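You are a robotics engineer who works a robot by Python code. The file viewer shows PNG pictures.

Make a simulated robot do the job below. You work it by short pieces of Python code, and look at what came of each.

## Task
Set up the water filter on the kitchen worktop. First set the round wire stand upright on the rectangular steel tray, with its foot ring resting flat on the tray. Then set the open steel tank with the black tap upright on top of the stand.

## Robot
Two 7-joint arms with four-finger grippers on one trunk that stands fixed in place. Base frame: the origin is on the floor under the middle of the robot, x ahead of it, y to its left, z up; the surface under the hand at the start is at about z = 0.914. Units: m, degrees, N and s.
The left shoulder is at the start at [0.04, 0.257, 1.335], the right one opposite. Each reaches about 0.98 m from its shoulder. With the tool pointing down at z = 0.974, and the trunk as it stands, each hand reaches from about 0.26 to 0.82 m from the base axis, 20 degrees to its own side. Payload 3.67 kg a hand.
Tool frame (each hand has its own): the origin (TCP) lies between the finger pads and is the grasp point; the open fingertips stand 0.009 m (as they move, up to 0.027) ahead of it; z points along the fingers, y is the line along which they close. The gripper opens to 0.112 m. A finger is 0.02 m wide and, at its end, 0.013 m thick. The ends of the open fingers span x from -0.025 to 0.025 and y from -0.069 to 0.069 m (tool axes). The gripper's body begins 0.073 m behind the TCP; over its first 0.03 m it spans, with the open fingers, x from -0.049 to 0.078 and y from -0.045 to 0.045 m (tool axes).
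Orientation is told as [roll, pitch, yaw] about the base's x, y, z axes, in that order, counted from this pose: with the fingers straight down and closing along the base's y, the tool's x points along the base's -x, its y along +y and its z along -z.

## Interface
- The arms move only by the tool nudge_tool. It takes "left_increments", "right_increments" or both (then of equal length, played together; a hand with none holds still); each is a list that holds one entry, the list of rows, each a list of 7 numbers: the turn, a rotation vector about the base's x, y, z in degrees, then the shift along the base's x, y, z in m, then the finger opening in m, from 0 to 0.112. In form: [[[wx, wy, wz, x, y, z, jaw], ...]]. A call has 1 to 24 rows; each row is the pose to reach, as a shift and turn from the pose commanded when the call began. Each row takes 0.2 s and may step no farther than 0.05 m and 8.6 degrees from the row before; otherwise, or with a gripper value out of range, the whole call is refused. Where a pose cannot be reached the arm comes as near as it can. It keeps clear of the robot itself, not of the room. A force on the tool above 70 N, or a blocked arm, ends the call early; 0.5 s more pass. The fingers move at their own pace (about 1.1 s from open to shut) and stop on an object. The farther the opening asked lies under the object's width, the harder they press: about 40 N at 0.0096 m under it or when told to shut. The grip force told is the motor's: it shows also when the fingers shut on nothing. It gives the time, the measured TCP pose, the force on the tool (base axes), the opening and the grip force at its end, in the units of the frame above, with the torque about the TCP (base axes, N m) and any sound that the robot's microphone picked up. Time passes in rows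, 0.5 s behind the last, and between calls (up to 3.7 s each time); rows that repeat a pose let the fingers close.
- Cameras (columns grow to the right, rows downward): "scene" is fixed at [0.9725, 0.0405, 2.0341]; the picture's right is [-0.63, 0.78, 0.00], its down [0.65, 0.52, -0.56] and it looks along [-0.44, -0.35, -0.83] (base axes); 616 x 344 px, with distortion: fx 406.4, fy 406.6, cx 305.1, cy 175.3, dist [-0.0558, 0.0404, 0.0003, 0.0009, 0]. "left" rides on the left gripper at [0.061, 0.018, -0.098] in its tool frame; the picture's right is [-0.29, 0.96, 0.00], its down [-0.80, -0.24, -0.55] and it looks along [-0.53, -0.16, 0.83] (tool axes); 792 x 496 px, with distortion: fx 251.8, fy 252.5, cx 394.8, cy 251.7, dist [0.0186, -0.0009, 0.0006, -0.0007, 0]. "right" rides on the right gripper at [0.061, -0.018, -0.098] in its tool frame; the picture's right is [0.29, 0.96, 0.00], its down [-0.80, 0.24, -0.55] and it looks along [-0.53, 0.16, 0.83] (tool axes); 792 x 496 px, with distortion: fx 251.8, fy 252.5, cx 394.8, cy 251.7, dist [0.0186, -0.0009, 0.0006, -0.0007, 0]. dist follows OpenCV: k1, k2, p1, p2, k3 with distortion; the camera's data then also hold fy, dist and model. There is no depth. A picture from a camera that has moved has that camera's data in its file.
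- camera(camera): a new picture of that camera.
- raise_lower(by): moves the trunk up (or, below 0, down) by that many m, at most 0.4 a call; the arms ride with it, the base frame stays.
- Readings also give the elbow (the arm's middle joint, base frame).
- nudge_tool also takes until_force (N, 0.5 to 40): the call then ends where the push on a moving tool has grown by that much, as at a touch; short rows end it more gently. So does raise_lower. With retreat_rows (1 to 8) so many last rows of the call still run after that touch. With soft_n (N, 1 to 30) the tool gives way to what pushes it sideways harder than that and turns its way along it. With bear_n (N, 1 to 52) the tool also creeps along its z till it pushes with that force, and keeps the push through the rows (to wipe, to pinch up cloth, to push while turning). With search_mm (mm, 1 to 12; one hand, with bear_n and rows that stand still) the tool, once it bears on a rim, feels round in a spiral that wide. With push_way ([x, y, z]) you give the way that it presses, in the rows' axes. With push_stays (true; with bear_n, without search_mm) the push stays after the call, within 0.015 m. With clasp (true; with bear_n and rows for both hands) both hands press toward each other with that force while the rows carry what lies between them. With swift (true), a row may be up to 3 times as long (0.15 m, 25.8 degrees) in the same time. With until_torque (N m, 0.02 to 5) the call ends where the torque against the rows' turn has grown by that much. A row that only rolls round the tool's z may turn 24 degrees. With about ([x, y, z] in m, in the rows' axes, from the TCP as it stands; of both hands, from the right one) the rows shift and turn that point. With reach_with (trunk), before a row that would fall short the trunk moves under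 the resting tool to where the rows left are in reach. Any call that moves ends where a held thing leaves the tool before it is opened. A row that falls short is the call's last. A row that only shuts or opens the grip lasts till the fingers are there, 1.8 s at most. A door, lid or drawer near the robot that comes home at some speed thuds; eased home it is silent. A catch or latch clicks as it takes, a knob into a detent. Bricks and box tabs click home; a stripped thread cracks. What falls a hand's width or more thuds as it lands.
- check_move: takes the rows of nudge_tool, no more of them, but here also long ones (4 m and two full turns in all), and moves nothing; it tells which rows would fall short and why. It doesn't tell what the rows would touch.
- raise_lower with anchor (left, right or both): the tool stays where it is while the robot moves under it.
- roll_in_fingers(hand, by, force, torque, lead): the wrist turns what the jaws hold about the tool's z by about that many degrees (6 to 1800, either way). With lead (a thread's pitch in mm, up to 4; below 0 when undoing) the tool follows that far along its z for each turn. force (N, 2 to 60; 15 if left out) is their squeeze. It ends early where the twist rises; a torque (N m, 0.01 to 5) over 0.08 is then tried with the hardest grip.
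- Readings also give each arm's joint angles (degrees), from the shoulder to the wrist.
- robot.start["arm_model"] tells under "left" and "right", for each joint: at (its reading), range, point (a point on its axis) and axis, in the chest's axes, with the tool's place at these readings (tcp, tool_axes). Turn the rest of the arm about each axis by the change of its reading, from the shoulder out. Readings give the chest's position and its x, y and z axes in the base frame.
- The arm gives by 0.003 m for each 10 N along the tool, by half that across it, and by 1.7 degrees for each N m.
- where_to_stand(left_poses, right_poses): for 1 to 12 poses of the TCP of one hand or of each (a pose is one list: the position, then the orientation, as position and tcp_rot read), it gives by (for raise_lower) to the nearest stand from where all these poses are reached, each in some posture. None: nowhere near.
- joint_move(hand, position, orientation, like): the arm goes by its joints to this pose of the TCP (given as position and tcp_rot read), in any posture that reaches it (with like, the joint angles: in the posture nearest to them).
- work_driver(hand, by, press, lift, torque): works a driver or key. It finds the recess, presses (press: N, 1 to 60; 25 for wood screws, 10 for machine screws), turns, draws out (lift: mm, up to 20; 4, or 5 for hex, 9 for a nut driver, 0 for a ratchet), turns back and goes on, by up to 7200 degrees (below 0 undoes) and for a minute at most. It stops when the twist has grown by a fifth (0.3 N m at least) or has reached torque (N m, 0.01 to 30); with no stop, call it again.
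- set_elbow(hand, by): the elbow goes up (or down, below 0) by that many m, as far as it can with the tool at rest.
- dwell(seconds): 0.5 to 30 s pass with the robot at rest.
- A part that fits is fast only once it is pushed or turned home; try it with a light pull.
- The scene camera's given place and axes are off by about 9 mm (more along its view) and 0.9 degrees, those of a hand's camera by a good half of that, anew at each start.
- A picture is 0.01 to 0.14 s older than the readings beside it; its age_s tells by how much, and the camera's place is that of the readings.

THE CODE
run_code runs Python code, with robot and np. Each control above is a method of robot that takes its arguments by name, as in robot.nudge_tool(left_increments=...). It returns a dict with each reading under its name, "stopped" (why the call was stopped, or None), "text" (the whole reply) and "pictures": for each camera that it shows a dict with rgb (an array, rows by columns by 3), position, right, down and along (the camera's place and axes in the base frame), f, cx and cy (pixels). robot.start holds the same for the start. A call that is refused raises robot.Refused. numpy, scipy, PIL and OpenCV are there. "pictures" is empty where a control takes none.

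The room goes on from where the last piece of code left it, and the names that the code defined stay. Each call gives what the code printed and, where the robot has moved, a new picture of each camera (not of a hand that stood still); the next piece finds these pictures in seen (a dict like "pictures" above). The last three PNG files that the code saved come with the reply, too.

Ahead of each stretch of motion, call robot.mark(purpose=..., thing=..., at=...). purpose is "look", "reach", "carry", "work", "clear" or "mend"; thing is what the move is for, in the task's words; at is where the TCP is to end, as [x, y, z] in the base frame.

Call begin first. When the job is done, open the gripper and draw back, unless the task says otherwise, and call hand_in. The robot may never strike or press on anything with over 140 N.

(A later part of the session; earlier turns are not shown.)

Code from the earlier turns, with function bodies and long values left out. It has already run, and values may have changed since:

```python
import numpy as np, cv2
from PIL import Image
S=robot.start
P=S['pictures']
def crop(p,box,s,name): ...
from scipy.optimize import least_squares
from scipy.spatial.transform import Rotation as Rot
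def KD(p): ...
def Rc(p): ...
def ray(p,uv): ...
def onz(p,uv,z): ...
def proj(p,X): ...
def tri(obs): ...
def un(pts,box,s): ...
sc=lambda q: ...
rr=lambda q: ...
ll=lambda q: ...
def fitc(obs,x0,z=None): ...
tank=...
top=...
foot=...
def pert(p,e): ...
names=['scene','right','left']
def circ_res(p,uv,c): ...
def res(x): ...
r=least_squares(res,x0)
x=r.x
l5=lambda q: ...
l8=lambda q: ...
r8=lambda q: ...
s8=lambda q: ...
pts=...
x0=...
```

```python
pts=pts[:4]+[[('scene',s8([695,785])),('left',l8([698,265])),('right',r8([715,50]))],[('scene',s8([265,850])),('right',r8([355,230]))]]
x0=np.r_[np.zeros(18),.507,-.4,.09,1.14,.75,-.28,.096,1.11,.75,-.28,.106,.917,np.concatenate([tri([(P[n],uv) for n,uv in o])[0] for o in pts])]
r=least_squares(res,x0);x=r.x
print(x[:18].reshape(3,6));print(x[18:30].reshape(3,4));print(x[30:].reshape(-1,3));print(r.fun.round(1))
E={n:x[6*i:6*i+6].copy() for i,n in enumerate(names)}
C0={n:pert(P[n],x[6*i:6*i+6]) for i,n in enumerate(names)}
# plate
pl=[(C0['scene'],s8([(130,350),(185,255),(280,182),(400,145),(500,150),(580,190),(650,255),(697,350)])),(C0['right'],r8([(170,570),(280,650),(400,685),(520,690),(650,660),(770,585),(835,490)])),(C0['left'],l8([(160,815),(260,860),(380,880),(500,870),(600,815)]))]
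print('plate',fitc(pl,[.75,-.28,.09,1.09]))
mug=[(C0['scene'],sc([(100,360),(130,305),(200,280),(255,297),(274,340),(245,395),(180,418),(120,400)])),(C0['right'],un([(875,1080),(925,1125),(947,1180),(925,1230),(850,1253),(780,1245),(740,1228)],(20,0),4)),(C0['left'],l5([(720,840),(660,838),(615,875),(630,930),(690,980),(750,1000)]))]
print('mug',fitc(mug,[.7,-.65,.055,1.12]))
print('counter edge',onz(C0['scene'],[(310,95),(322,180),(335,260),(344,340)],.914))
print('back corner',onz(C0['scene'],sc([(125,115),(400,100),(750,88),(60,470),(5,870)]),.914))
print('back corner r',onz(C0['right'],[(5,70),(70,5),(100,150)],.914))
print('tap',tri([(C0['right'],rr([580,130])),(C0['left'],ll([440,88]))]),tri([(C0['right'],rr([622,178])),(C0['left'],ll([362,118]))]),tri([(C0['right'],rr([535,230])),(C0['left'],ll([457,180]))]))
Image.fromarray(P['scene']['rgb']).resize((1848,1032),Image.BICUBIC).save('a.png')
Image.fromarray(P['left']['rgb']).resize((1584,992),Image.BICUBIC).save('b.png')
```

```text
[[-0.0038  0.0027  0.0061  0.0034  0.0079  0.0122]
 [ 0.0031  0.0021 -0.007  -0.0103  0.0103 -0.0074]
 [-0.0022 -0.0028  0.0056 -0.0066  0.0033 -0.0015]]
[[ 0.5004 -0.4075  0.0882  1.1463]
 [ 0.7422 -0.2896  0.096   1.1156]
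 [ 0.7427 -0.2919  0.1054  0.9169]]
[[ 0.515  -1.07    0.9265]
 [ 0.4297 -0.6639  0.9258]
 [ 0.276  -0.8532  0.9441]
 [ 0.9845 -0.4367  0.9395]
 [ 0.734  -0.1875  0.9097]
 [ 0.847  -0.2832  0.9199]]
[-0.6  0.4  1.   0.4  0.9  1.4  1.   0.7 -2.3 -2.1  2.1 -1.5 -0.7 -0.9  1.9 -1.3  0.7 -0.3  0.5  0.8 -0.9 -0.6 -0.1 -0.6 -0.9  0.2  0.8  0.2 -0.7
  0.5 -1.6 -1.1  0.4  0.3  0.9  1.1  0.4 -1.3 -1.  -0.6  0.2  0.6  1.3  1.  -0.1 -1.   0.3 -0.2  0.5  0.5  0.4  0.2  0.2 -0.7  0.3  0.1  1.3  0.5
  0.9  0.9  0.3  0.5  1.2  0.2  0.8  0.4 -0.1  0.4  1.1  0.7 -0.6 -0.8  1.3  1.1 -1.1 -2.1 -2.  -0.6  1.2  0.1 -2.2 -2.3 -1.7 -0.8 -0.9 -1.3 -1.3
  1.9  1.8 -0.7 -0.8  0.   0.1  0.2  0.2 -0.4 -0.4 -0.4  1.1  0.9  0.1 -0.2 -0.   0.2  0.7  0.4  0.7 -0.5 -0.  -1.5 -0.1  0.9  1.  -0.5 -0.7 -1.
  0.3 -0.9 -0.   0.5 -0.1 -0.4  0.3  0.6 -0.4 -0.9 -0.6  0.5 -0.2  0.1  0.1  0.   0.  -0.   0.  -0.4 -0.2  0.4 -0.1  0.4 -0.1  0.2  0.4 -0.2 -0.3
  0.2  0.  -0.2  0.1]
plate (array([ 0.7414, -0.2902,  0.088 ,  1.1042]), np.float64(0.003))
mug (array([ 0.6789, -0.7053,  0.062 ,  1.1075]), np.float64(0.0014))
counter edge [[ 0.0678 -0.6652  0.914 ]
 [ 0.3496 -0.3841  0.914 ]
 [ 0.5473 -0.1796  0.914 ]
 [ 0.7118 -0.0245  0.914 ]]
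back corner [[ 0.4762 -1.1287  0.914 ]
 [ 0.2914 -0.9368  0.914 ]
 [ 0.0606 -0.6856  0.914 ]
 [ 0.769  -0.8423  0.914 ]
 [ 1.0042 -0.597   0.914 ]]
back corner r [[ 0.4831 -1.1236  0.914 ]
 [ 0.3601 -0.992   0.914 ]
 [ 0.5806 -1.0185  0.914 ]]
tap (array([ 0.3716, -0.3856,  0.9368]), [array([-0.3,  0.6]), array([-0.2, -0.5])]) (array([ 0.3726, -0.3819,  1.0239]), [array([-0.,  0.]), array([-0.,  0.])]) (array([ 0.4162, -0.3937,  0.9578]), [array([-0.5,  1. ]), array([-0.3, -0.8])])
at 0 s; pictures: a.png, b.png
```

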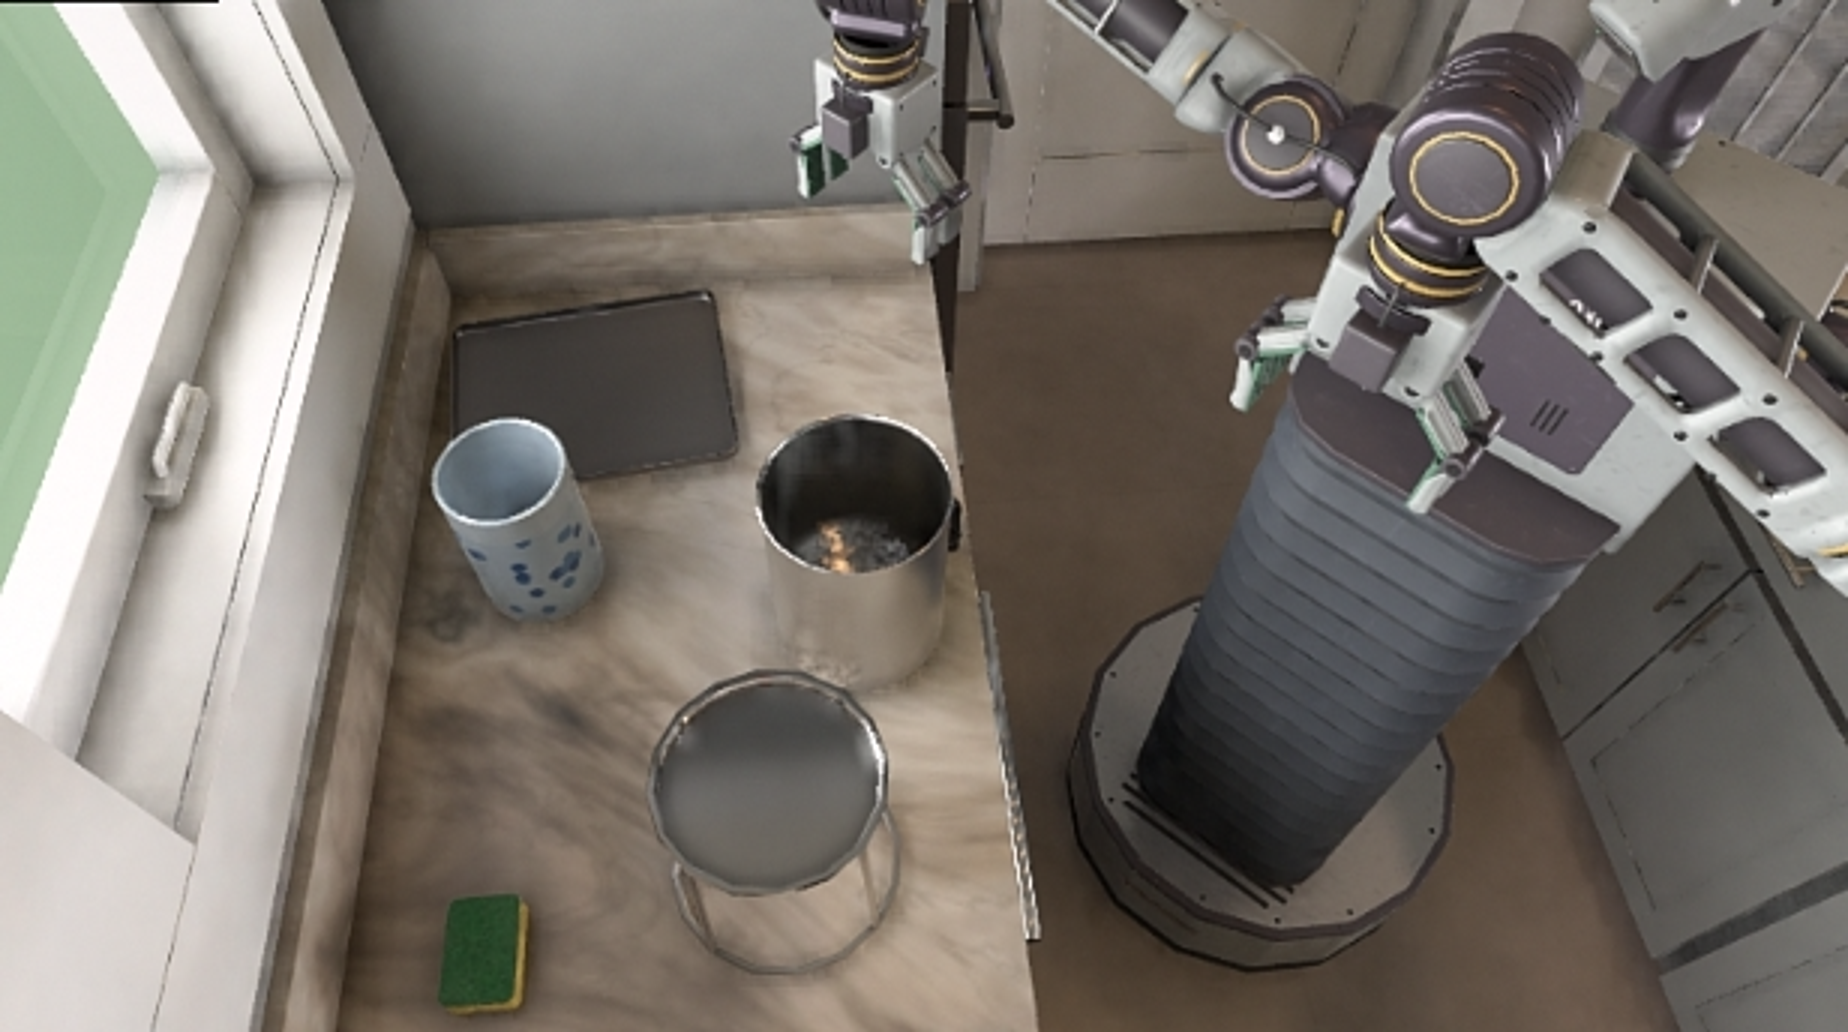

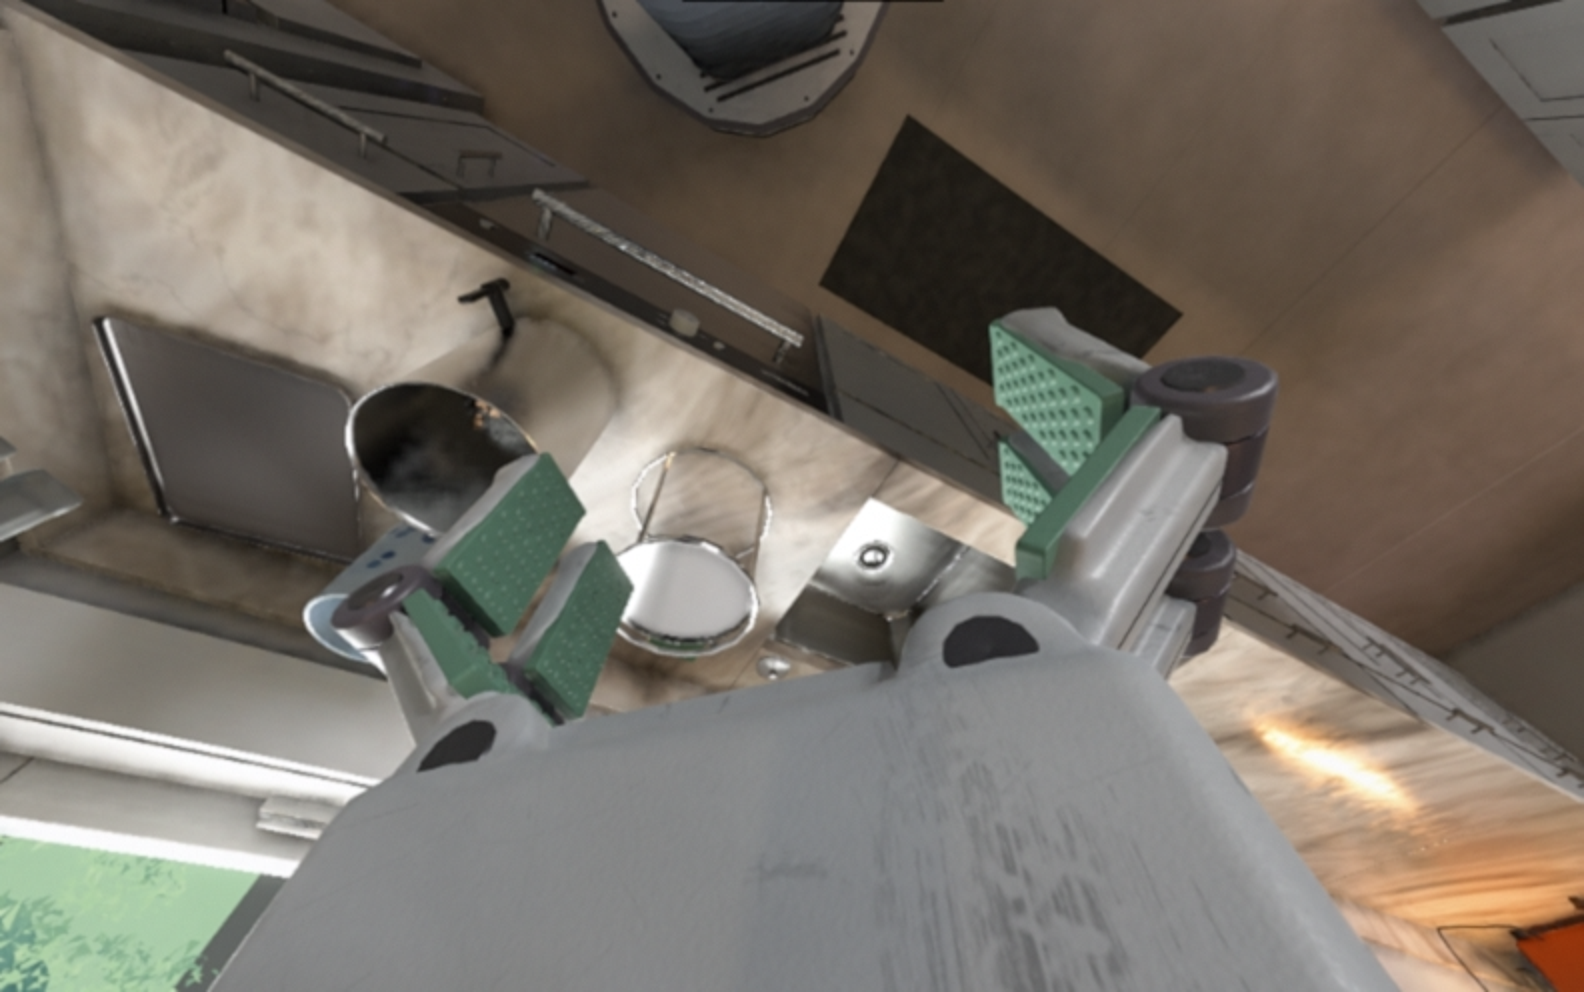

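```python
AM=S['arm_model']['right']
def fk(q,chest=np.array(S['chest position']),axes=np.array(S['chest axes'])):
    pts_=np.array(AM['point']+[AM['tcp']]);ax=np.array(AM['axis']);T=np.array(AM['tool_axes']).T
    pts_=pts_.copy();ax=ax.copy()
    for i in range(7):
        R=Rot.from_rotvec(ax[i]/np.linalg.norm(ax[i])*np.radians(q[i]-AM['at'][i])).as_matrix()
        pts_[i+1:]=(pts_[i+1:]-pts_[i])@R.T+pts_[i];ax[i+1:]=ax[i+1:]@R.T;T=R@T
    return pts_@axes+chest,axes.T@T
q0=np.array(S['right_joint angles']);print(fk(q0))
R0=np.diag([-1.,1,-1])
def rpy2R(r): return Rot.from_euler('xyz',r,degrees=True).as_matrix()@R0
def R2rpy(R): return Rot.from_matrix(R@R0.T).as_euler('xyz',degrees=True)
def Rside(a,s=-1):
    z=np.array([np.cos(np.radians(a)),np.sin(np.radians(a)),0]);y=np.array([0,0,s*1.]);return np.c_[np.cross(y,z),y,z]
lo,hi=np.array(AM['range']).T
def ik(p,R,qs,ez=None,w=2e-5,dz=0):
    def f(q):
        X,T=fk(q);X=X+[0,0,dz]
        r=[X[-1]-p,.3*Rot.from_matrix(T@R.T).as_rotvec(),w*(q-qs)]
        if ez is not None:r.append([.2*(X[3,2]-ez)])
        return np.concatenate(r)
    r=least_squares(f,np.clip(qs,lo+.1,hi-.1),bounds=(lo,hi));return r.x,np.linalg.norm(r.fun[:6])
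def dcyl(X,c,R,zt):
    h=np.maximum(np.linalg.norm(X[:,:2]-c,axis=1)-R,0);v=np.maximum(X[:,2]-zt,0);return np.hypot(h,v).min()
def links(X): return np.concatenate([np.linspace(X[i],X[i+1],12) for i in range(1,6)])
SC=np.array([.742,-.290]);TC=np.array([.5004,-.4075])
for s in(-1,1):
  for a in(-30,-42,-54):
    R=Rside(a,s);p=np.r_[SC,1.108]-.093*R[:,2]
    q=q0.copy();p0=np.array(S['right_position']);rv=Rot.from_matrix(R@R0.T).as_rotvec()
    for t in np.linspace(0,1,15)[1:]:
        q,e=ik(p0+(p-p0)*t,Rot.from_rotvec(rv*t).as_matrix()@R0,q)
    X,_=fk(q);print(s,a,'cont',q.round(0),round(e,4),X[3].round(3),dcyl(links(X),TC,.088,1.146).round(3))
    for ez in(1.05,1.12,1.2,1.28,1.36,1.44):
        q2,e=ik(p,R,q,ez);X,_=fk(q2);print('    ',ez,q2.round(0),round(e,4),X[3].round(3),dcyl(links(X),TC,.088,1.146).round(3))
```

```text
(array([[ 0.041 , -0.1816,  1.3337],
       [ 0.0411, -0.2571,  1.3337],
       [ 0.0267, -0.3596,  1.3537],
       [ 0.0215, -0.5997,  1.416 ],
       [ 0.138 , -0.5796,  1.4744],
       [ 0.369 , -0.4757,  1.5727],
       [ 0.3691, -0.4758,  1.5177],
       [ 0.3696, -0.476 ,  1.3512]]), array([[-1.    , -0.0015,  0.0026],
       [-0.0015,  1.    , -0.0019],
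       [-0.0026, -0.0019, -1.    ]]))
-1 -30 cont [-66. 147.  35. 116.  11. -92.  46.] 0.0509 [ 0.33  -0.433  1.433] 0.121
     1.05 [-66. 147.  35. 116.  11. -92.  46.] 0.0509 [ 0.33  -0.433  1.433] 0.121
     1.12 [-66. 147.  35. 116.  11. -92.  46.] 0.0509 [ 0.33  -0.433  1.433] 0.121
     1.2 [-66. 147.  35. 116.  11. -92.  46.] 0.0509 [ 0.33  -0.433  1.433] 0.121
     1.28 [-66. 147.  35. 116.  11. -92.  46.] 0.0509 [ 0.33  -0.433  1.433] 0.121
     1.36 [-66. 147.  35. 116.  11. -92.  46.] 0.0509 [ 0.33  -0.433  1.433] 0.121
     1.44 [-66. 147.  35. 116.  11. -92.  46.] 0.0509 [ 0.33  -0.433  1.433] 0.121
-1 -42 cont [-66. 147.  40. 114.  21. -96.  42.] 0.0898 [ 0.331 -0.431  1.436] 0.138
     1.05 [-66. 147.  40. 114.  20. -96.  43.] 0.0898 [ 0.331 -0.431  1.435] 0.137
     1.12 [-66. 147.  40. 114.  20. -96.  42.] 0.0898 [ 0.331 -0.431  1.435] 0.137
     1.2 [-66. 147.  40. 114.  20. -96.  42.] 0.0898 [ 0.331 -0.431  1.436] 0.137
     1.28 [-66. 147.  40. 114.  20. -96.  42.] 0.0898 [ 0.331 -0.431  1.436] 0.138
     1.36 [-66. 147.  40. 114.  21. -96.  42.] 0.0898 [ 0.331 -0.431  1.436] 0.138
     1.44 [-66. 147.  40. 114.  21. -96.  42.] 0.0898 [ 0.331 -0.431  1.436] 0.138
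-1 -54 cont [ -66.  147.   44.  112.   29. -100.   41.] 0.1301 [ 0.331 -0.43   1.437] 0.15
     1.05 [ -66.  147.   44.  112.   29. -100.   41.] 0.1301 [ 0.331 -0.43   1.437] 0.149
     1.12 [ -66.  147.   44.  112.   29. -100.   41.] 0.1301 [ 0.331 -0.43   1.437] 0.149
     1.2 [ -66.  147.   44.  112.   29. -100.   41.] 0.1301 [ 0.331 -0.43   1.437] 0.15
     1.28 [ -66.  147.   44.  112.   29. -100.   41.] 0.1301 [ 0.331 -0.43   1.437] 0.15
     1.36 [ -66.  147.   44.  112.   29. -100.   41.] 0.1301 [ 0.331 -0.43   1.437] 0.15
     1.44 [ -66.  147.   44.  112.   29. -100.   41.] 0.1301 [ 0.331 -0.43   1.437] 0.15
1 -30 cont [ 29.  34. -51. 107. -45. -82. 172.] 0.0 [ 0.206 -0.433  1.076] 0.106
     1.05 [ 23.  29. -43. 107. -50. -77. 168.] 0.0 [ 0.186 -0.409  1.05 ] 0.122
     1.12 [ 30.  35. -52. 107. -44. -83. 172.] 0.0027 [ 0.21  -0.436  1.081] 0.103
     1.2 [ 32.  36. -54. 108. -42. -84. 172.] 0.0075 [ 0.216 -0.442  1.089] 0.099
     1.28 [ 34.  37. -56. 108. -40. -85. 172.] 0.0123 [ 0.221 -0.447  1.097] 0.095
     1.36 [ 36.  38. -58. 108. -38. -86. 172.] 0.017 [ 0.227 -0.451  1.105] 0.091
     1.44 [ 38.  39. -59. 109. -37. -87. 172.] 0.0217 [ 0.232 -0.455  1.112] 0.087
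1 -42 cont [ 35.  25. -55.  97. -48. -94. 172.] 0.0 [ 0.247 -0.382  1.076] 0.106
     1.05 [ 29.  20. -47.  97. -55. -89. 168.] 0.0 [ 0.225 -0.358  1.05 ] 0.129
     1.12 [ 36.  26. -56.  97. -47. -95. 172.] 0.0026 [ 0.251 -0.385  1.08 ] 0.103
     1.2 [ 38.  27. -58.  97. -45. -96. 172.] 0.0073 [ 0.256 -0.39   1.088] 0.097
     1.28 [ 40.  28. -59.  98. -43. -97. 172.] 0.0118 [ 0.262 -0.395  1.095] 0.092
     1.36 [ 42.  28. -61.  98. -41. -98. 172.] 0.0164 [ 0.267 -0.399  1.102] 0.087
     1.44 [ 43.  29. -63.  98. -39. -99. 172.] 0.0208 [ 0.272 -0.402  1.109] 0.083
1 -54 cont [  39.   15.  -53.   83.  -53. -102.  172.] 0.0 [ 0.276 -0.32   1.078] 0.122
     1.05 [ 32.   8. -42.  83. -64. -95. 168.] 0.0 [ 0.249 -0.286  1.05 ] 0.155
     1.12 [  40.   15.  -54.   83.  -51. -103.  172.] 0.0024 [ 0.28  -0.323  1.082] 0.118
     1.2 [  42.   16.  -56.   84.  -49. -104.  172.] 0.0069 [ 0.285 -0.329  1.089] 0.112
     1.28 [  44.   17.  -58.   84.  -47. -105.  172.] 0.0113 [ 0.29  -0.334  1.096] 0.107
     1.36 [  45.   18.  -60.   84.  -45. -106.  172.] 0.0156 [ 0.295 -0.338  1.103] 0.101
     1.44 [  46.   19.  -62.   84.  -43. -107.  172.] 0.0199 [ 0.3   -0.342  1.109] 0.097
at 0 s; pictures: none, as the robot has not moved
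```

```python
rng=np.random.default_rng(0)
def allik(p,R,ez,dz=0,n=14):
    out=[]
    for i in range(n):
        q,e=ik(p,R,rng.uniform(lo,hi),ez,w=1e-7,dz=dz)
        if e<1e-3 and abs(fk(q)[0][3,2]+dz-ez)<.01 and not any(np.abs(q-o).max()<5 for o in out):out.append(q)
    return out
TR=np.array([.465,-.86])
for nm,c,a in(('pick',SC,-42),('place',TR,-55)):
  for s in(-1,1):
    R=Rside(a,s);p=np.r_[c,1.108]-.093*R[:,2]
    for ez in(1.05,1.15,1.3,1.4):
        for q in allik(p,R,ez,n=8):
            X,_=fk(q);print(nm,s,ez,q.round(0),X[3].round(3),dcyl(links(X),TC,.088,1.146).round(3))
def row(p,R,pc,Rcm,j): return [float(v) for v in np.r_[np.degrees(Rot.from_matrix(R@Rcm.T).as_rotvec()),p-pc,j]]
for s in(-1,1):
    R=Rside(-42,s);p=np.r_[SC,1.108]-.093*R[:,2];R2=Rside(-55,s);p2=np.r_[TR,1.108]-.093*R2[:,2]
    W=[(p-.07*R[:,2],R),(p,R),(p+[0,-.1,.27],R),(p2+[0,0,.27],R2),(p2,R2)]
    print(s,robot.check_move(right_increments=[[row(a,b,p0,R0,.06) for a,b in W]])['text'])
```

```text
pick -1 1.15 [  53.   32.  -76.   97.  -31. -104.    4.] [ 0.296 -0.417  1.15 ] 0.061
pick -1 1.3 [  87.   29. -117.   97.    4. -110.   30.] [ 0.362 -0.4    1.3  ] 0.093
pick -1 1.4 [ 105.   14. -142.   97.   31. -104.   50.] [ 0.381 -0.323  1.4  ] 0.162
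pick 1 1.05 [ 29.  20. -47.  97. -55. -89. 168.] [ 0.225 -0.357  1.05 ] 0.129
pick 1 1.05 [ 29.  20. -47.  97. 125.  89. -12.] [ 0.225 -0.358  1.05 ] 0.129
pick 1 1.15 [ 53.  32. -76.  97. 149. 104.   4.] [ 0.296 -0.417  1.15 ] 0.061
pick 1 1.3 [  87.   29. -117.   97.    4. -110. -150.] [ 0.362 -0.4    1.3  ] 0.093
place -1 1.05 [-27.  27.  40. 111. -35. -34. -22.] [-0.074 -0.433  1.05 ] 0.203
place -1 1.15 [-45.  45.  37. 111. -37. -47.   5.] [-0.105 -0.52   1.15 ] 0.203
place -1 1.15 [ 135.  135. -143.  111.  -37.  -47.    5.] [-0.105 -0.52   1.15 ] 0.203
place -1 1.3 [  97.  113. -128.  111.  -31.  -62.   31.] [-0.067 -0.591  1.3  ] 0.203
place -1 1.3 [  87.   -3.  121.  111. -149.   62.  -32.] [ 0.392 -0.267  1.3  ] 0.083
place -1 1.4 [ 31. 107. -77. 111. -23. -71.  50.] [ 0.01  -0.602  1.4  ] 0.203
place -1 1.4 [ 105.   10.  132.  111. -157.   71.  -51.] [ 0.377 -0.344  1.4  ] 0.132
place -1 1.4 [  31.  107.  -77.  111.  157.   71. -130.] [ 0.01  -0.602  1.4  ] 0.203
place 1 1.05 [-27.  27.  40. 111. -35. -34. 158.] [-0.074 -0.433  1.05 ] 0.203
place 1 1.05 [ 35. -13.  80. 111.  34. -34.  22.] [ 0.245 -0.208  1.05 ] 0.138
place 1 1.05 [-27.  27.  40. 111. 146.  34. -22.] [-0.074 -0.433  1.05 ] 0.203
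place 1 1.15 [ 135.  135. -143.  111.  143.   47.    5.] [-0.105 -0.52   1.15 ] 0.203
place 1 1.15 [ 59. -13. 100. 111.  37. -47.  -5.] [ 0.338 -0.207  1.15 ] 0.085
place 1 1.15 [-45.  45.  37. 111. 143.  47.   5.] [-0.105 -0.52   1.15 ] 0.203
place 1 1.3 [ 87.  -3. 121. 111.  31. -62. -32.] [ 0.392 -0.267  1.3  ] 0.083
place 1 1.3 [  87.   -3.  121.  111. -149.   62.  148.] [ 0.392 -0.267  1.3  ] 0.083
place 1 1.3 [  97.  113. -128.  111.  -31.  -62. -149.] [-0.067 -0.591  1.3  ] 0.203
place 1 1.4 [105.  10. 132. 111.  23. -71. -51.] [ 0.377 -0.344  1.4  ] 0.132
place 1 1.4 [ 31. 107. -77. 111. 157.  71.  50.] [ 0.01  -0.602  1.4  ] 0.203
-1 right hand would fall short: row 1, 2, 3 (row 1: joint 1, 2 at its end (1 is at the shoulder); short by 0.107 m and 23.0 degrees; another posture of the arm reaches the last pose; with reach_with the robot looks for a place from which the rows are in reach)
1 right hand would fall short: row 1 (row 1: joint 4 at its end (1 is at the shoulder); short by 0.244 m and 79.0 degrees; another posture of the arm reaches the last pose; with reach_with the robot looks for a place from which the rows are in reach)
at 0 s; pictures: scene
```

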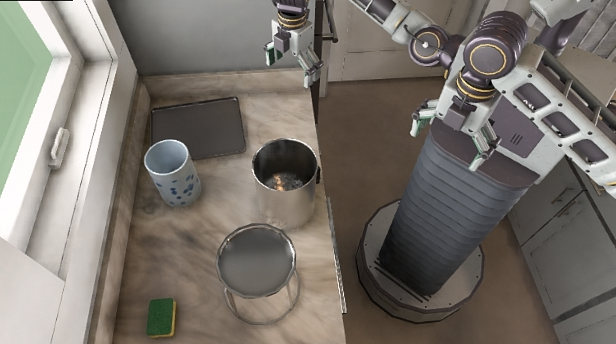

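```python
def Rpitch(a,ph):
    R=Rside(a);ax=np.cross([0,0,1],R[:,2]);return Rot.from_rotvec(ax*np.radians(ph)).as_matrix()@R
def body(p,R):
    B=[[x,y,z] for x in(-.025,.025) for y in(-.085,0,.085) for z in(.02,-.03)]+[[x,y,z] for x in(-.05,0,.09) for y in(-.05,.05) for z in(-.073,-.13)]
    return p+np.array(B)@R.T
LH=body(np.array(S['left_position']),R0)
def clear(q,dz=0):
    X,T=fk(q);X=X+[0,0,dz];L=links(X);B=body(X[-1],T)
    dl=lambda A:np.linalg.norm(A[:,None]-LH[None],axis=2).min()
    return 'tcp %s elb %s | link-tank %.3f body-tank %.3f body-stand %.3f link-L %.3f body-L %.3f'%(X[-1].round(3),X[3].round(3),dcyl(L,TC,.088,1.146),dcyl(B,TC,.088,1.146),dcyl(B,SC,.1,1.12),dl(L),dl(B))
qlow=np.array([29,20,-47,97,-55,-89,-12.])
for a,ph,d,z,ez in((-42,0,.18,1.28,1.07),(-42,20,.18,1.25,1.08),(-35,10,.18,1.25,1.07)):
    R=Rpitch(a,ph);p=np.r_[SC,z]-d*Rside(-42)[:,2]
    q1,e=ik(p,R,qlow,ez);print(a,ph,p,R2rpy(R),q1.round(0),e)
    for t in np.linspace(0,1,9):print('  ',clear(q0+(q1-q0)*t))
for a in(-36,-42,-48):
  for d in(.17,.093):
    R=Rside(a);p=np.r_[SC,1.108]-d*R[:,2]
    for ez in(1.02,1.06,1.1):
        q,e=ik(p,R,qlow,ez);print(a,d,q.round(0),round(e,4),clear(q))
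```

```text
-42 0 [ 0.6082 -0.1696  1.28  ] [-90.   0.  48.] [  37.   13.  -46.  113.  -56. -102.  -36.] 3.555558177303831e-06
   tcp [ 0.37  -0.476  1.351] elb [ 0.022 -0.6    1.416] | link-tank 0.376 body-tank 0.186 body-stand 0.336 link-L 0.350 body-L 0.269
   tcp [ 0.428 -0.505  1.29 ] elb [ 0.063 -0.609  1.358] | link-tank 0.309 body-tank 0.111 body-stand 0.264 link-L 0.346 body-L 0.305
   tcp [ 0.485 -0.513  1.235] elb [ 0.104 -0.603  1.3  ] | link-tank 0.246 body-tank 0.041 body-stand 0.199 link-L 0.323 body-L 0.308
   tcp [ 0.538 -0.499  1.193] elb [ 0.144 -0.582  1.244] | link-tank 0.192 body-tank 0.000 body-stand 0.142 link-L 0.286 body-L 0.309
   tcp [ 0.585 -0.462  1.167] elb [ 0.181 -0.549  1.193] | link-tank 0.133 body-tank 0.000 body-stand 0.091 link-L 0.246 body-L 0.306
   tcp [ 0.621 -0.405  1.163] elb [ 0.213 -0.503  1.148] | link-tank 0.082 body-tank 0.000 body-stand 0.037 link-L 0.209 body-L 0.293
   tcp [ 0.641 -0.332  1.181] elb [ 0.239 -0.447  1.112] | link-tank 0.067 body-tank 0.018 body-stand 0.000 link-L 0.181 body-L 0.240
   tcp [ 0.639 -0.251  1.221] elb [ 0.258 -0.383  1.085] | link-tank 0.101 body-tank 0.073 body-stand 0.014 link-L 0.173 body-L 0.178
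   tcp [ 0.608 -0.17   1.28 ] elb [ 0.269 -0.314  1.07 ] | link-tank 0.152 body-tank 0.152 body-stand 0.097 link-L 0.160 body-L 0.112
-42 20 [ 0.6082 -0.1696  1.25  ] [-70.   0.  48.] [  40.   10.  -41.  113.  -39. -113.  -37.] 4.345633904335734e-06
   tcp [ 0.37  -0.476  1.351] elb [ 0.022 -0.6    1.416] | link-tank 0.376 body-tank 0.186 body-stand 0.336 link-L 0.350 body-L 0.269
   tcp [ 0.422 -0.499  1.293] elb [ 0.064 -0.609  1.356] | link-tank 0.314 body-tank 0.119 body-stand 0.270 link-L 0.346 body-L 0.301
   tcp [ 0.474 -0.501  1.241] elb [ 0.107 -0.602  1.297] | link-tank 0.256 body-tank 0.052 body-stand 0.207 link-L 0.323 body-L 0.297
   tcp [ 0.524 -0.482  1.198] elb [ 0.15  -0.58   1.241] | link-tank 0.205 body-tank 0.000 body-stand 0.150 link-L 0.284 body-L 0.292
   tcp [ 0.568 -0.443  1.17 ] elb [ 0.189 -0.544  1.191] | link-tank 0.141 body-tank 0.000 body-stand 0.099 link-L 0.239 body-L 0.284
   tcp [ 0.602 -0.387  1.161] elb [ 0.224 -0.495  1.148] | link-tank 0.089 body-tank 0.000 body-stand 0.052 link-L 0.193 body-L 0.273
   tcp [ 0.624 -0.319  1.171] elb [ 0.252 -0.436  1.114] | link-tank 0.068 body-tank 0.031 body-stand 0.026 link-L 0.153 body-L 0.238
   tcp [ 0.627 -0.244  1.201] elb [ 0.272 -0.369  1.091] | link-tank 0.096 body-tank 0.086 body-stand 0.041 link-L 0.134 body-L 0.178
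   tcp [ 0.608 -0.17   1.25 ] elb [ 0.283 -0.297  1.08 ] | link-tank 0.150 body-tank 0.154 body-stand 0.102 link-L 0.115 body-L 0.106
-35 10 [ 0.6082 -0.1696  1.25  ] [-80.   0.  55.] [  36.   17.  -44.  118.  -42. -103.  -35.] 4.086130704677737e-06
   tcp [ 0.37  -0.476  1.351] elb [ 0.022 -0.6    1.416] | link-tank 0.376 body-tank 0.186 body-stand 0.336 link-L 0.350 body-L 0.269
   tcp [ 0.423 -0.498  1.29 ] elb [ 0.061 -0.608  1.36 ] | link-tank 0.310 body-tank 0.114 body-stand 0.267 link-L 0.343 body-L 0.299
   tcp [ 0.475 -0.501  1.235] elb [ 0.101 -0.604  1.304] | link-tank 0.249 body-tank 0.044 body-stand 0.204 link-L 0.318 body-L 0.297
   tcp [ 0.525 -0.482  1.191] elb [ 0.139 -0.585  1.249] | link-tank 0.195 body-tank 0.000 body-stand 0.148 link-L 0.280 body-L 0.294
   tcp [ 0.569 -0.444  1.163] elb [ 0.175 -0.555  1.199] | link-tank 0.143 body-tank 0.000 body-stand 0.099 link-L 0.240 body-L 0.289
   tcp [ 0.604 -0.389  1.154] elb [ 0.206 -0.512  1.154] | link-tank 0.094 body-tank 0.000 body-stand 0.048 link-L 0.201 body-L 0.282
   tcp [ 0.625 -0.32   1.166] elb [ 0.231 -0.46   1.117] | link-tank 0.075 body-tank 0.014 body-stand 0.020 link-L 0.171 body-L 0.236
   tcp [ 0.628 -0.244  1.198] elb [ 0.25  -0.401  1.089] | link-tank 0.100 body-tank 0.065 body-stand 0.031 link-L 0.160 body-L 0.182
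   tcp [ 0.608 -0.17   1.25 ] elb [ 0.262 -0.336  1.07 ] | link-tank 0.145 body-tank 0.140 body-stand 0.085 link-L 0.153 body-L 0.127
-36 0.17 [ 18.  20. -46. 110. -61. -87. -17.] 0.0 tcp [ 0.604 -0.19   1.108] elb [ 0.169 -0.356  1.02 ] | link-tank 0.188 body-tank 0.100 body-stand 0.052 link-L 0.333 body-L 0.278
-36 0.17 [ 29.  28. -58. 110. -51. -97. -11.] 0.0 tcp [ 0.604 -0.19   1.108] elb [ 0.214 -0.397  1.06 ] | link-tank 0.146 body-tank 0.100 body-stand 0.052 link-L 0.333 body-L 0.278
-36 0.17 [  40.   32.  -69.  110.  -43. -103.   -4.] 0.0 tcp [ 0.604 -0.19   1.108] elb [ 0.249 -0.42   1.1  ] | link-tank 0.116 body-tank 0.100 body-stand 0.052 link-L 0.333 body-L 0.278
-36 0.093 [ 19.  17. -36. 102. -60. -76. -17.] 0.0 tcp [ 0.667 -0.235  1.108] elb [ 0.178 -0.344  1.02 ] | link-tank 0.153 body-tank 0.064 body-stand 0.000 link-L 0.334 body-L 0.303
-36 0.093 [ 29.  27. -49. 102. -50. -86. -10.] 0.0 tcp [ 0.667 -0.235  1.108] elb [ 0.216 -0.396  1.06 ] | link-tank 0.117 body-tank 0.064 body-stand 0.000 link-L 0.334 body-L 0.303
-36 0.093 [ 38.  33. -61. 102. -41. -92.  -4.] 0.0 tcp [ 0.667 -0.235  1.108] elb [ 0.246 -0.425  1.1  ] | link-tank 0.090 body-tank 0.064 body-stand 0.000 link-L 0.334 body-L 0.303
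-42 0.17 [ 22.  14. -46. 103. -64. -92. -17.] 0.0 tcp [ 0.616 -0.176  1.108] elb [ 0.19  -0.319  1.02 ] | link-tank 0.192 body-tank 0.125 body-stand 0.052 link-L 0.332 body-L 0.279
-42 0.17 [  33.   22.  -59.  103.  -53. -102.  -11.] 0.0 tcp [ 0.616 -0.176  1.108] elb [ 0.237 -0.363  1.06 ] | link-tank 0.146 body-tank 0.125 body-stand 0.052 link-L 0.332 body-L 0.279
-42 0.17 [  43.   26.  -70.  103.  -43. -109.   -4.] 0.0 tcp [ 0.616 -0.176  1.108] elb [ 0.272 -0.386  1.1  ] | link-tank 0.114 body-tank 0.125 body-stand 0.052 link-L 0.332 body-L 0.279
-42 0.093 [ 22.  12. -36.  97. -64. -81. -17.] 0.0 tcp [ 0.673 -0.228  1.108] elb [ 0.194 -0.312  1.02 ] | link-tank 0.165 body-tank 0.084 body-stand 0.000 link-L 0.338 body-L 0.299
-42 0.093 [ 32.  22. -50.  97. -52. -91. -11.] 0.0 tcp [ 0.673 -0.228  1.108] elb [ 0.234 -0.368  1.06 ] | link-tank 0.120 body-tank 0.084 body-stand 0.000 link-L 0.338 body-L 0.299
-42 0.093 [ 41.  28. -62.  97. -42. -98.  -4.] 0.0 tcp [ 0.673 -0.228  1.108] elb [ 0.265 -0.398  1.1  ] | link-tank 0.089 body-tank 0.084 body-stand 0.000 link-L 0.336 body-L 0.299
-48 0.17 [ 23.   6. -44.  95. -70. -94. -17.] 0.0 tcp [ 0.628 -0.164  1.108] elb [ 0.202 -0.274  1.02 ] | link-tank 0.209 body-tank 0.150 body-stand 0.052 link-L 0.335 body-L 0.282
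-48 0.17 [  35.   16.  -58.   95.  -55. -106.  -11.] 0.0 tcp [ 0.628 -0.164  1.108] elb [ 0.253 -0.326  1.06 ] | link-tank 0.153 body-tank 0.150 body-stand 0.052 link-L 0.335 body-L 0.282
-48 0.17 [  45.   20.  -69.   95.  -43. -113.   -5.] 0.0 tcp [ 0.628 -0.164  1.108] elb [ 0.288 -0.351  1.1  ] | link-tank 0.117 body-tank 0.150 body-stand 0.052 link-L 0.334 body-L 0.282
-48 0.093 [ 23.   5. -33.  90. -71. -83. -17.] 0.0 tcp [ 0.68  -0.221  1.108] elb [ 0.203 -0.268  1.02 ] | link-tank 0.185 body-tank 0.104 body-stand 0.000 link-L 0.341 body-L 0.296
-48 0.093 [ 34.  17. -49.  90. -55. -95. -11.] 0.0 tcp [ 0.68  -0.221  1.108] elb [ 0.249 -0.337  1.06 ] | link-tank 0.127 body-tank 0.104 body-stand 0.000 link-L 0.341 body-L 0.296
-48 0.093 [  43.   23.  -62.   90.  -43. -103.   -4.] 0.0 tcp [ 0.68  -0.221  1.108] elb [ 0.281 -0.369  1.1  ] | link-tank 0.093 body-tank 0.104 body-stand 0.000 link-L 0.339 body-L 0.296
at 0 s; pictures: none, as the robot has not moved
```

```python
Rg=Rside(-42);pg=np.r_[SC,1.108]-.093*Rg[:,2];ppre=np.r_[SC,1.115]-.17*Rg[:,2]
rv=Rot.from_matrix(Rg@R0.T).as_rotvec()
Rt=lambda t:Rot.from_rotvec(rv*t).as_matrix()@R0
for t,pm in((.3,[.374,-.478,1.3]),(.5,[.42,-.478,1.3]),(.5,[.45,-.42,1.3]),(.7,[.5,-.45,1.3]),(.2,[.4,-.42,1.25]),(.2,[.45,-.33,1.25]),(.0,[.45,-.35,1.22]),(.5,[.45,-.35,1.28]),(.9,[.52,-.42,1.3])):
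    W=[(np.array(pm),Rt(t)),(np.array([.6,-.2,1.26]),Rt(.95)),(ppre,Rg),(pg,Rg)]
    print(t,pm,robot.check_move(right_increments=[[row(a,b,p0,R0,.06) for a,b in W]])['text'][:130])
for t,pm in((.3,[.45,-.40,1.33]),(.5,[.5,-.34,1.32]),(.7,[.54,-.29,1.32])):
  for ez in(1.3,1.25,1.2,1.15):
    q1,e=ik(np.array(pm),Rt(t),(q0+qlow)/2,ez);print(t,ez,q1.round(0),round(e,4),clear(q1));print('     mid',clear((q0+q1)/2))
```

```text
0.3 [0.374, -0.478, 1.3] right hand would fall short: row 2, 3, 4 (row 2: joint 2, 6 at its end (1 is at the shoulder); short by 0.042 m and 8.0 degrees; a
0.5 [0.42, -0.478, 1.3] right hand would fall short: row 2, 3, 4 (row 2: joint 2, 6 at its end (1 is at the shoulder); short by 0.042 m and 5.0 degrees; a
0.5 [0.45, -0.42, 1.3] right hand would fall short: row 2, 3, 4 (row 2: joint 2, 6 at its end (1 is at the shoulder); short by 0.04 m and 7.0 degrees; an
0.7 [0.5, -0.45, 1.3] right hand would fall short: row 2, 3, 4 (row 2: joint 2, 6 at its end (1 is at the shoulder); short by 0.035 m and 3.0 degrees; a
0.2 [0.4, -0.42, 1.25] right hand would fall short: row 2, 3, 4 (row 2: joint 2, 6 at its end (1 is at the shoulder); short by 0.041 m and 10.0 degrees; 
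0.2 [0.45, -0.33, 1.25] right hand would fall short: row 2, 3, 4 (row 2: joint 2, 6 at its end (1 is at the shoulder); short by 0.036 m and 13.0 degrees; 
0.0 [0.45, -0.35, 1.22] right hand would fall short: row 2, 3, 4 (row 2: joint 1, 2, 6 at its end (1 is at the shoulder); short by 0.032 m and 14.0 degree
0.5 [0.45, -0.35, 1.28] right hand would fall short: row 2, 3, 4 (row 2: joint 2, 6 at its end (1 is at the shoulder); short by 0.045 m and 9.0 degrees; a
0.9 [0.52, -0.42, 1.3] right hand would fall short: row 2, 3, 4 (row 2: joint 2, 6 at its end (1 is at the shoulder); short by 0.037 m and 1.0 degrees; a
0.3 1.3 [ 120.   77.  -92.  125.   83. -115.   29.] 0.0057 tcp [ 0.45  -0.402  1.327] elb [ 0.14  -0.591  1.39 ] | link-tank 0.330 body-tank 0.124 body-stand 0.237 link-L 0.189 body-L 0.166
     mid tcp [ 0.405 -0.455  1.301] elb [ 0.07  -0.609  1.349] | link-tank 0.322 body-tank 0.130 body-stand 0.275 link-L 0.311 body-L 0.263
0.3 1.25 [ 117.   77.  -89.  125.   83. -115.   29.] 0.0086 tcp [ 0.451 -0.402  1.325] elb [ 0.139 -0.592  1.385] | link-tank 0.328 body-tank 0.122 body-stand 0.236 link-L 0.190 body-L 0.167
     mid tcp [ 0.405 -0.457  1.302] elb [ 0.068 -0.609  1.349] | link-tank 0.322 body-tank 0.130 body-stand 0.275 link-L 0.311 body-L 0.264
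0.3 1.2 [ 115.   77.  -86.  125.   82. -115.   29.] 0.0115 tcp [ 0.451 -0.403  1.324] elb [ 0.139 -0.593  1.38 ] | link-tank 0.327 body-tank 0.121 body-stand 0.235 link-L 0.192 body-L 0.168
     mid tcp [ 0.404 -0.458  1.302] elb [ 0.067 -0.609  1.35 ] | link-tank 0.323 body-tank 0.130 body-stand 0.276 link-L 0.312 body-L 0.265
0.3 1.15 [ 111.   78.  -83.  126.   82. -115.   28.] 0.0145 tcp [ 0.451 -0.404  1.322] elb [ 0.138 -0.594  1.376] | link-tank 0.325 body-tank 0.119 body-stand 0.234 link-L 0.194 body-L 0.170
     mid tcp [ 0.404 -0.46   1.303] elb [ 0.066 -0.609  1.35 ] | link-tank 0.323 body-tank 0.130 body-stand 0.276 link-L 0.312 body-L 0.266
0.5 1.3 [ 116.   63.  -96.  127.   66. -115.   31.] 0.0079 tcp [ 0.502 -0.343  1.317] elb [ 0.21  -0.557  1.413] | link-tank 0.300 body-tank 0.095 body-stand 0.180 link-L 0.088 body-L 0.105
     mid tcp [ 0.437 -0.432  1.275] elb [ 0.109 -0.603  1.337] | link-tank 0.292 body-tank 0.095 body-stand 0.229 link-L 0.267 body-L 0.230
0.5 1.25 [ 114.   64.  -94.  127.   65. -115.   30.] 0.0111 tcp [ 0.502 -0.344  1.315] elb [ 0.209 -0.559  1.407] | link-tank 0.298 body-tank 0.094 body-stand 0.178 link-L 0.090 body-L 0.107
     mid tcp [ 0.436 -0.435  1.275] elb [ 0.108 -0.604  1.337] | link-tank 0.292 body-tank 0.094 body-stand 0.230 link-L 0.268 body-L 0.232
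0.5 1.2 [ 113.   64.  -92.  127.   64. -115.   30.] 0.0144 tcp [ 0.503 -0.346  1.314] elb [ 0.208 -0.56   1.402] | link-tank 0.297 body-tank 0.092 body-stand 0.177 link-L 0.093 body-L 0.108
     mid tcp [ 0.436 -0.437  1.275] elb [ 0.106 -0.604  1.337] | link-tank 0.292 body-tank 0.093 body-stand 0.230 link-L 0.269 body-L 0.234
0.5 1.15 [ 110.   65.  -90.  128.   64. -115.   29.] 0.0179 tcp [ 0.504 -0.347  1.312] elb [ 0.208 -0.562  1.395] | link-tank 0.295 body-tank 0.091 body-stand 0.176 link-L 0.096 body-L 0.110
     mid tcp [ 0.436 -0.44   1.275] elb [ 0.104 -0.604  1.337] | link-tank 0.292 body-tank 0.092 body-stand 0.231 link-L 0.270 body-L 0.236
0.7 1.3 [ 118.   52. -106.  126.   50. -115.   30.] 0.0112 tcp [ 0.544 -0.295  1.317] elb [ 0.26  -0.513  1.44 ] | link-tank 0.285 body-tank 0.091 body-stand 0.143 link-L 0.030 body-L 0.095
     mid tcp [ 0.466 -0.413  1.251] elb [ 0.145 -0.594  1.328] | link-tank 0.265 body-tank 0.062 body-stand 0.190 link-L 0.232 body-L 0.211
0.7 1.25 [ 116.   52. -104.  126.   49. -115.   29.] 0.0151 tcp [ 0.545 -0.296  1.316] elb [ 0.26  -0.516  1.432] | link-tank 0.283 body-tank 0.090 body-stand 0.142 link-L 0.032 body-L 0.098
     mid tcp [ 0.466 -0.418  1.251] elb [ 0.142 -0.595  1.327] | link-tank 0.265 body-tank 0.061 body-stand 0.190 link-L 0.234 body-L 0.215
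0.7 1.2 [ 114.   53. -102.  127.   47. -115.   27.] 0.0193 tcp [ 0.547 -0.298  1.315] elb [ 0.259 -0.52   1.423] | link-tank 0.281 body-tank 0.088 body-stand 0.140 link-L 0.035 body-L 0.100
     mid tcp [ 0.466 -0.423  1.251] elb [ 0.139 -0.596  1.327] | link-tank 0.265 body-tank 0.060 body-stand 0.191 link-L 0.238 body-L 0.219
0.7 1.15 [  35.   -0.  -19.  125.  -54. -115.  -55.] 0.0024 tcp [ 0.541 -0.29   1.322] elb [ 0.269 -0.246  1.064] | link-tank 0.174 body-tank 0.097 body-stand 0.148 link-L 0.025 body-L 0.090
     mid tcp [ 0.568 -0.434  1.24 ] elb [ 0.197 -0.528  1.17 ] | link-tank 0.157 body-tank 0.022 body-stand 0.109 link-L 0.217 body-L 0.234
at 0 s; pictures: scene
```

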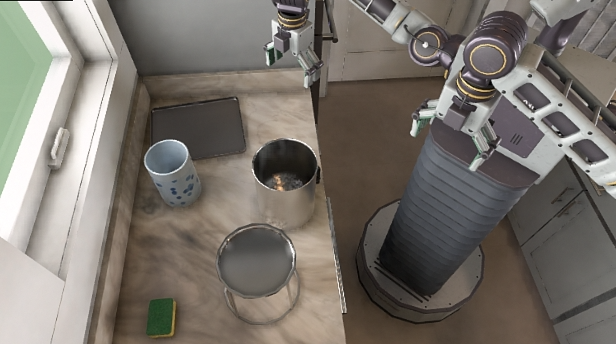

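```python
q1,e=ik(np.r_[ppre[:2],1.26],Rg,qlow,1.06)
for t in (.25,.5,.75):
    X,T=fk(q0+(q1-q0)*t);print(t,X[-1].round(3),T[:,2].round(2),T[:,1].round(2))
Tq=lambda t:fk(q0+(q1-q0)*t)[1]
def ortho(T): return Rot.from_matrix(T).as_matrix()
for zs in((1.3,1.3,1.29),(1.28,1.27,1.27)):
  for dy in(0,.05,-.05):
    W=[(np.r_[fk(q0+(q1-q0)*t)[0][-1,:2]+[0,dy],z],ortho(Tq(t))) for t,z in zip((.25,.5,.75),zs)]+[(np.r_[ppre[:2],1.24],Rg),(ppre,Rg),(pg,Rg)]
    print(zs,dy,robot.check_move(right_increments=[[row(a,b,p0,R0,.06) for a,b in W]])['text'][:130])
def margins(q):
    X,T=fk(q);L=links(X);B=body(X[-1],T)
    dl=lambda A:np.linalg.norm(A[:,None]-LH[None],axis=2).min()
    return min(dcyl(L,TC,.088,1.146)-.055,dcyl(B,TC,.088,1.146),dcyl(B,SC,.1,1.12),dl(L)-.055,dl(B))
best=[]
for pe in([.62,-.40,1.33],[.62,-.33,1.33],[.62,-.26,1.33],[.62,-.40,1.38],[.62,-.33,1.38],[.62,-.26,1.38],[.56,-.45,1.33],[.58,-.4,1.33]):
  for a,ph in((-42,0),(-25,0),(-25,15),(-10,15),(-10,0)):
    for ez in(1.07,1.13):
        q,e=ik(np.array(pe),Rpitch(a,ph),qlow,ez)
        if e<1e-3:best.append((min(margins(q0+(q-q0)*t) for t in np.linspace(0,1,11)),pe,a,ph,ez,q.round(0)))
for b in sorted(best,key=lambda b:-b[0])[:25]:print(b)
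```

```text
0.25 [ 0.487 -0.515  1.232] [ 0.18 -0.28 -0.94] [-0.18  0.93 -0.31]
0.5 [ 0.587 -0.467  1.159] [ 0.4  -0.51 -0.76] [-0.31  0.71 -0.64]
0.75 [ 0.644 -0.34   1.165] [ 0.63 -0.64 -0.43] [-0.26  0.35 -0.9 ]
(1.3, 1.3, 1.29) 0 right hand would fall short: row 4, 5, 6 (row 4: joint 1, 2 at its end (1 is at the shoulder); short by 0.058 m and 9.0 degrees; a
(1.3, 1.3, 1.29) 0.05 right hand would fall short: row 4, 5, 6 (row 4: joint 1, 2 at its end (1 is at the shoulder); short by 0.056 m and 12.0 degrees; 
(1.3, 1.3, 1.29) -0.05 right hand would fall short: row 4, 5, 6 (row 4: joint 1, 2 at its end (1 is at the shoulder); short by 0.057 m and 6.0 degrees; a
(1.28, 1.27, 1.27) 0 right hand would fall short: row 4, 5, 6 (row 4: joint 1, 2 at its end (1 is at the shoulder); short by 0.059 m and 9.0 degrees; a
(1.28, 1.27, 1.27) 0.05 right hand would fall short: row 4, 5, 6 (row 4: joint 1, 2 at its end (1 is at the shoulder); short by 0.056 m and 12.0 degrees; 
(1.28, 1.27, 1.27) -0.05 right hand would fall short: row 4, 5, 6 (row 4: joint 1, 2 at its end (1 is at the shoulder); short by 0.059 m and 7.0 degrees; a
(np.float64(0.09867976165716552), [0.62, -0.4, 1.38], -10, 15, 1.13, array([ 29.,  44.,   2., 127.,  23., -79., -61.]))
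(np.float64(0.08300653132946278), [0.62, -0.4, 1.38], -10, 0, 1.13, array([ 17.,  50.,   3., 130.,  11., -59., -49.]))
(np.float64(0.08217149237389731), [0.62, -0.4, 1.38], -10, 0, 1.07, array([ 19.,  34.,   7., 130.,  10., -62., -66.]))
(np.float64(0.08178674777808048), [0.56, -0.45, 1.33], -10, 15, 1.07, array([  9.,  37.,  22., 135.,  27., -75., -71.]))
(np.float64(0.07799587170905001), [0.62, -0.33, 1.38], -10, 15, 1.13, array([ 36.,  39.,  -9., 129.,  15., -86., -56.]))
(np.float64(0.07412740608235269), [0.56, -0.45, 1.33], -10, 15, 1.13, array([  0.,  52.,  24., 135.,  31., -68., -58.]))
(np.float64(0.07379296574729954), [0.62, -0.4, 1.38], -25, 15, 1.13, array([ 36.,  39.,  -8., 126.,   4., -91., -54.]))
(np.float64(0.07160541703541079), [0.62, -0.4, 1.33], -10, 15, 1.07, array([ 21.,  32.,   7., 128.,  16., -77., -70.]))
(np.float64(0.07019594369639925), [0.62, -0.4, 1.38], -25, 0, 1.13, array([ 27.,  47., -10., 129.,  -7., -76., -42.]))
(np.float64(0.06847053314271756), [0.56, -0.45, 1.33], -25, 15, 1.07, array([ 15.,  36.,  11., 136.,   6., -85., -61.]))
(np.float64(0.0673363976463548), [0.58, -0.4, 1.33], -10, 15, 1.07, array([ 16.,  35.,  11., 135.,  19., -78., -67.]))
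(np.float64(0.06631037890568225), [0.62, -0.4, 1.33], -10, 15, 1.13, array([ 20.,  49.,   2., 129.,  21., -72., -55.]))
(np.float64(0.06513484203513209), [0.56, -0.45, 1.33], -25, 15, 1.13, array([ 11.,  52.,   9., 136.,  12., -83., -46.]))
(np.float64(0.06429296119231576), [0.58, -0.4, 1.33], -10, 15, 1.13, array([ 12.,  52.,   9., 135.,  24., -73., -53.]))
(np.float64(0.06426106927410147), [0.62, -0.33, 1.38], -10, 0, 1.13, array([ 26.,  47., -11., 132.,   2., -68., -44.]))
(np.float64(0.06262237426822459), [0.56, -0.45, 1.33], -10, 0, 1.07, array([ -5.,  40.,  24., 137.,  17., -51., -62.]))
(np.float64(0.06233946244538946), [0.62, -0.33, 1.38], -10, 0, 1.07, array([ 24.,  31.,  -4., 132.,  -0., -68., -60.]))
(np.float64(0.06132714360216338), [0.62, -0.4, 1.38], -25, 0, 1.07, array([ 25.,  30.,  -2., 129., -13., -73., -57.]))
(np.float64(0.05798492176383574), [0.56, -0.45, 1.33], -10, 0, 1.13, array([-14.,  52.,  27., 137.,  13., -48., -45.]))
(np.float64(0.05632188074526723), [0.62, -0.4, 1.33], -25, 15, 1.13, array([ 29.,  46., -10., 128.,   4., -86., -45.]))
(np.float64(0.05590118581127871), [0.62, -0.4, 1.33], -25, 15, 1.07, array([ 26.,  28.,  -2., 128.,  -5., -86., -61.]))
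(np.float64(0.05475168424167487), [0.58, -0.4, 1.33], -25, 15, 1.07, array([ 22.,  32.,   0., 134.,  -2., -89., -59.]))
(np.float64(0.05463277859916493), [0.58, -0.4, 1.33], -25, 15, 1.13, array([ 23.,  49.,  -5., 134.,   6., -88., -44.]))
(np.float64(0.054033092414720985), [0.62, -0.4, 1.33], -10, 0, 1.07, array([ 10.,  38.,   7., 130.,   6., -55., -57.]))
(np.float64(0.053336409605606795), [0.62, -0.33, 1.38], -25, 15, 1.13, array([ 42.,  33., -17., 126.,  -4., -97., -52.]))
at 0 s; pictures: scene
```

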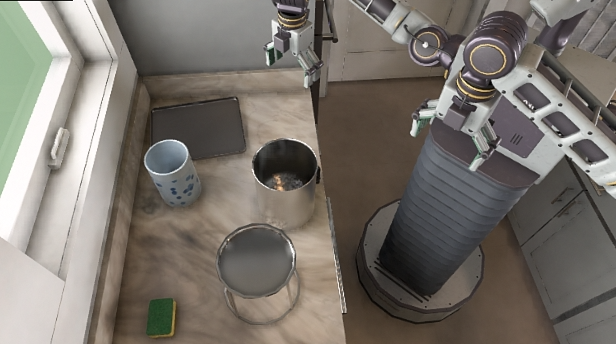

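```python
pe=np.array([.62,-.35,1.37]);Re=Rpitch(-12,15)
qe,e=ik(pe,Re,qlow,1.12)
print(qe.round(0),[round(margins(q0+(qe-q0)*t),3) for t in np.linspace(0,1,11)])
robot.mark(purpose='reach',thing='round wire stand',at=[float(v) for v in pg])
r=robot.joint_move(hand='right',position=pe.tolist(),orientation=R2rpy(Re).tolist(),like=qe.tolist())
print(r['text'])
pc,Rcm=pe.copy(),Re.copy()
```

```text
[ 33.  39.  -6. 129.  13. -85. -57.] [np.float64(0.186), np.float64(0.16), np.float64(0.13), np.float64(0.107), np.float64(0.09), np.float64(0.081), np.float64(0.078), np.float64(0.082), np.float64(0.094), np.float64(0.099), np.float64(0.079)]
time_s: 5.5
left_position: [0.429, -0.0439, 1.4593]
left_tcp_rot: [0.1, 0.1, 0.0]
left_force: [0.9, 0.5, 0.1]
left_ft_torque: [0.0, -0.02, 0.04]
left_width: 0.1121
left_gripper_force: 0.0
left_joint angles: [116.3, 13.1, -70.5, 85.4, -64.0, 115.3, -97.3]
left_elbow: [0.3479, 0.3063, 1.4989]
right_position: [0.6197, -0.3501, 1.3694]
right_tcp_rot: [-75.1, -0.1, 77.7]
right_force: [-0.1, -0.6, -0.4]
right_ft_torque: [0.01, 0.0, -0.01]
right_width: 0.112
right_gripper_force: 0.0
right_joint angles: [-30.0, 106.9, 41.9, 129.8, 33.9, -62.4, -6.3]
right_elbow: [0.1206, -0.5862, 1.4302]
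trunk travel left (down, up): [-0.455, 0.059]
chest position: [0.0047, -0.0027, 1.3336]
chest axes: [[1.0, 0.0, -0.004], [0.0, 1.0, 0.0017], [0.004, -0.0017, 1.0]]
at 6 s; pictures: scene, right
```

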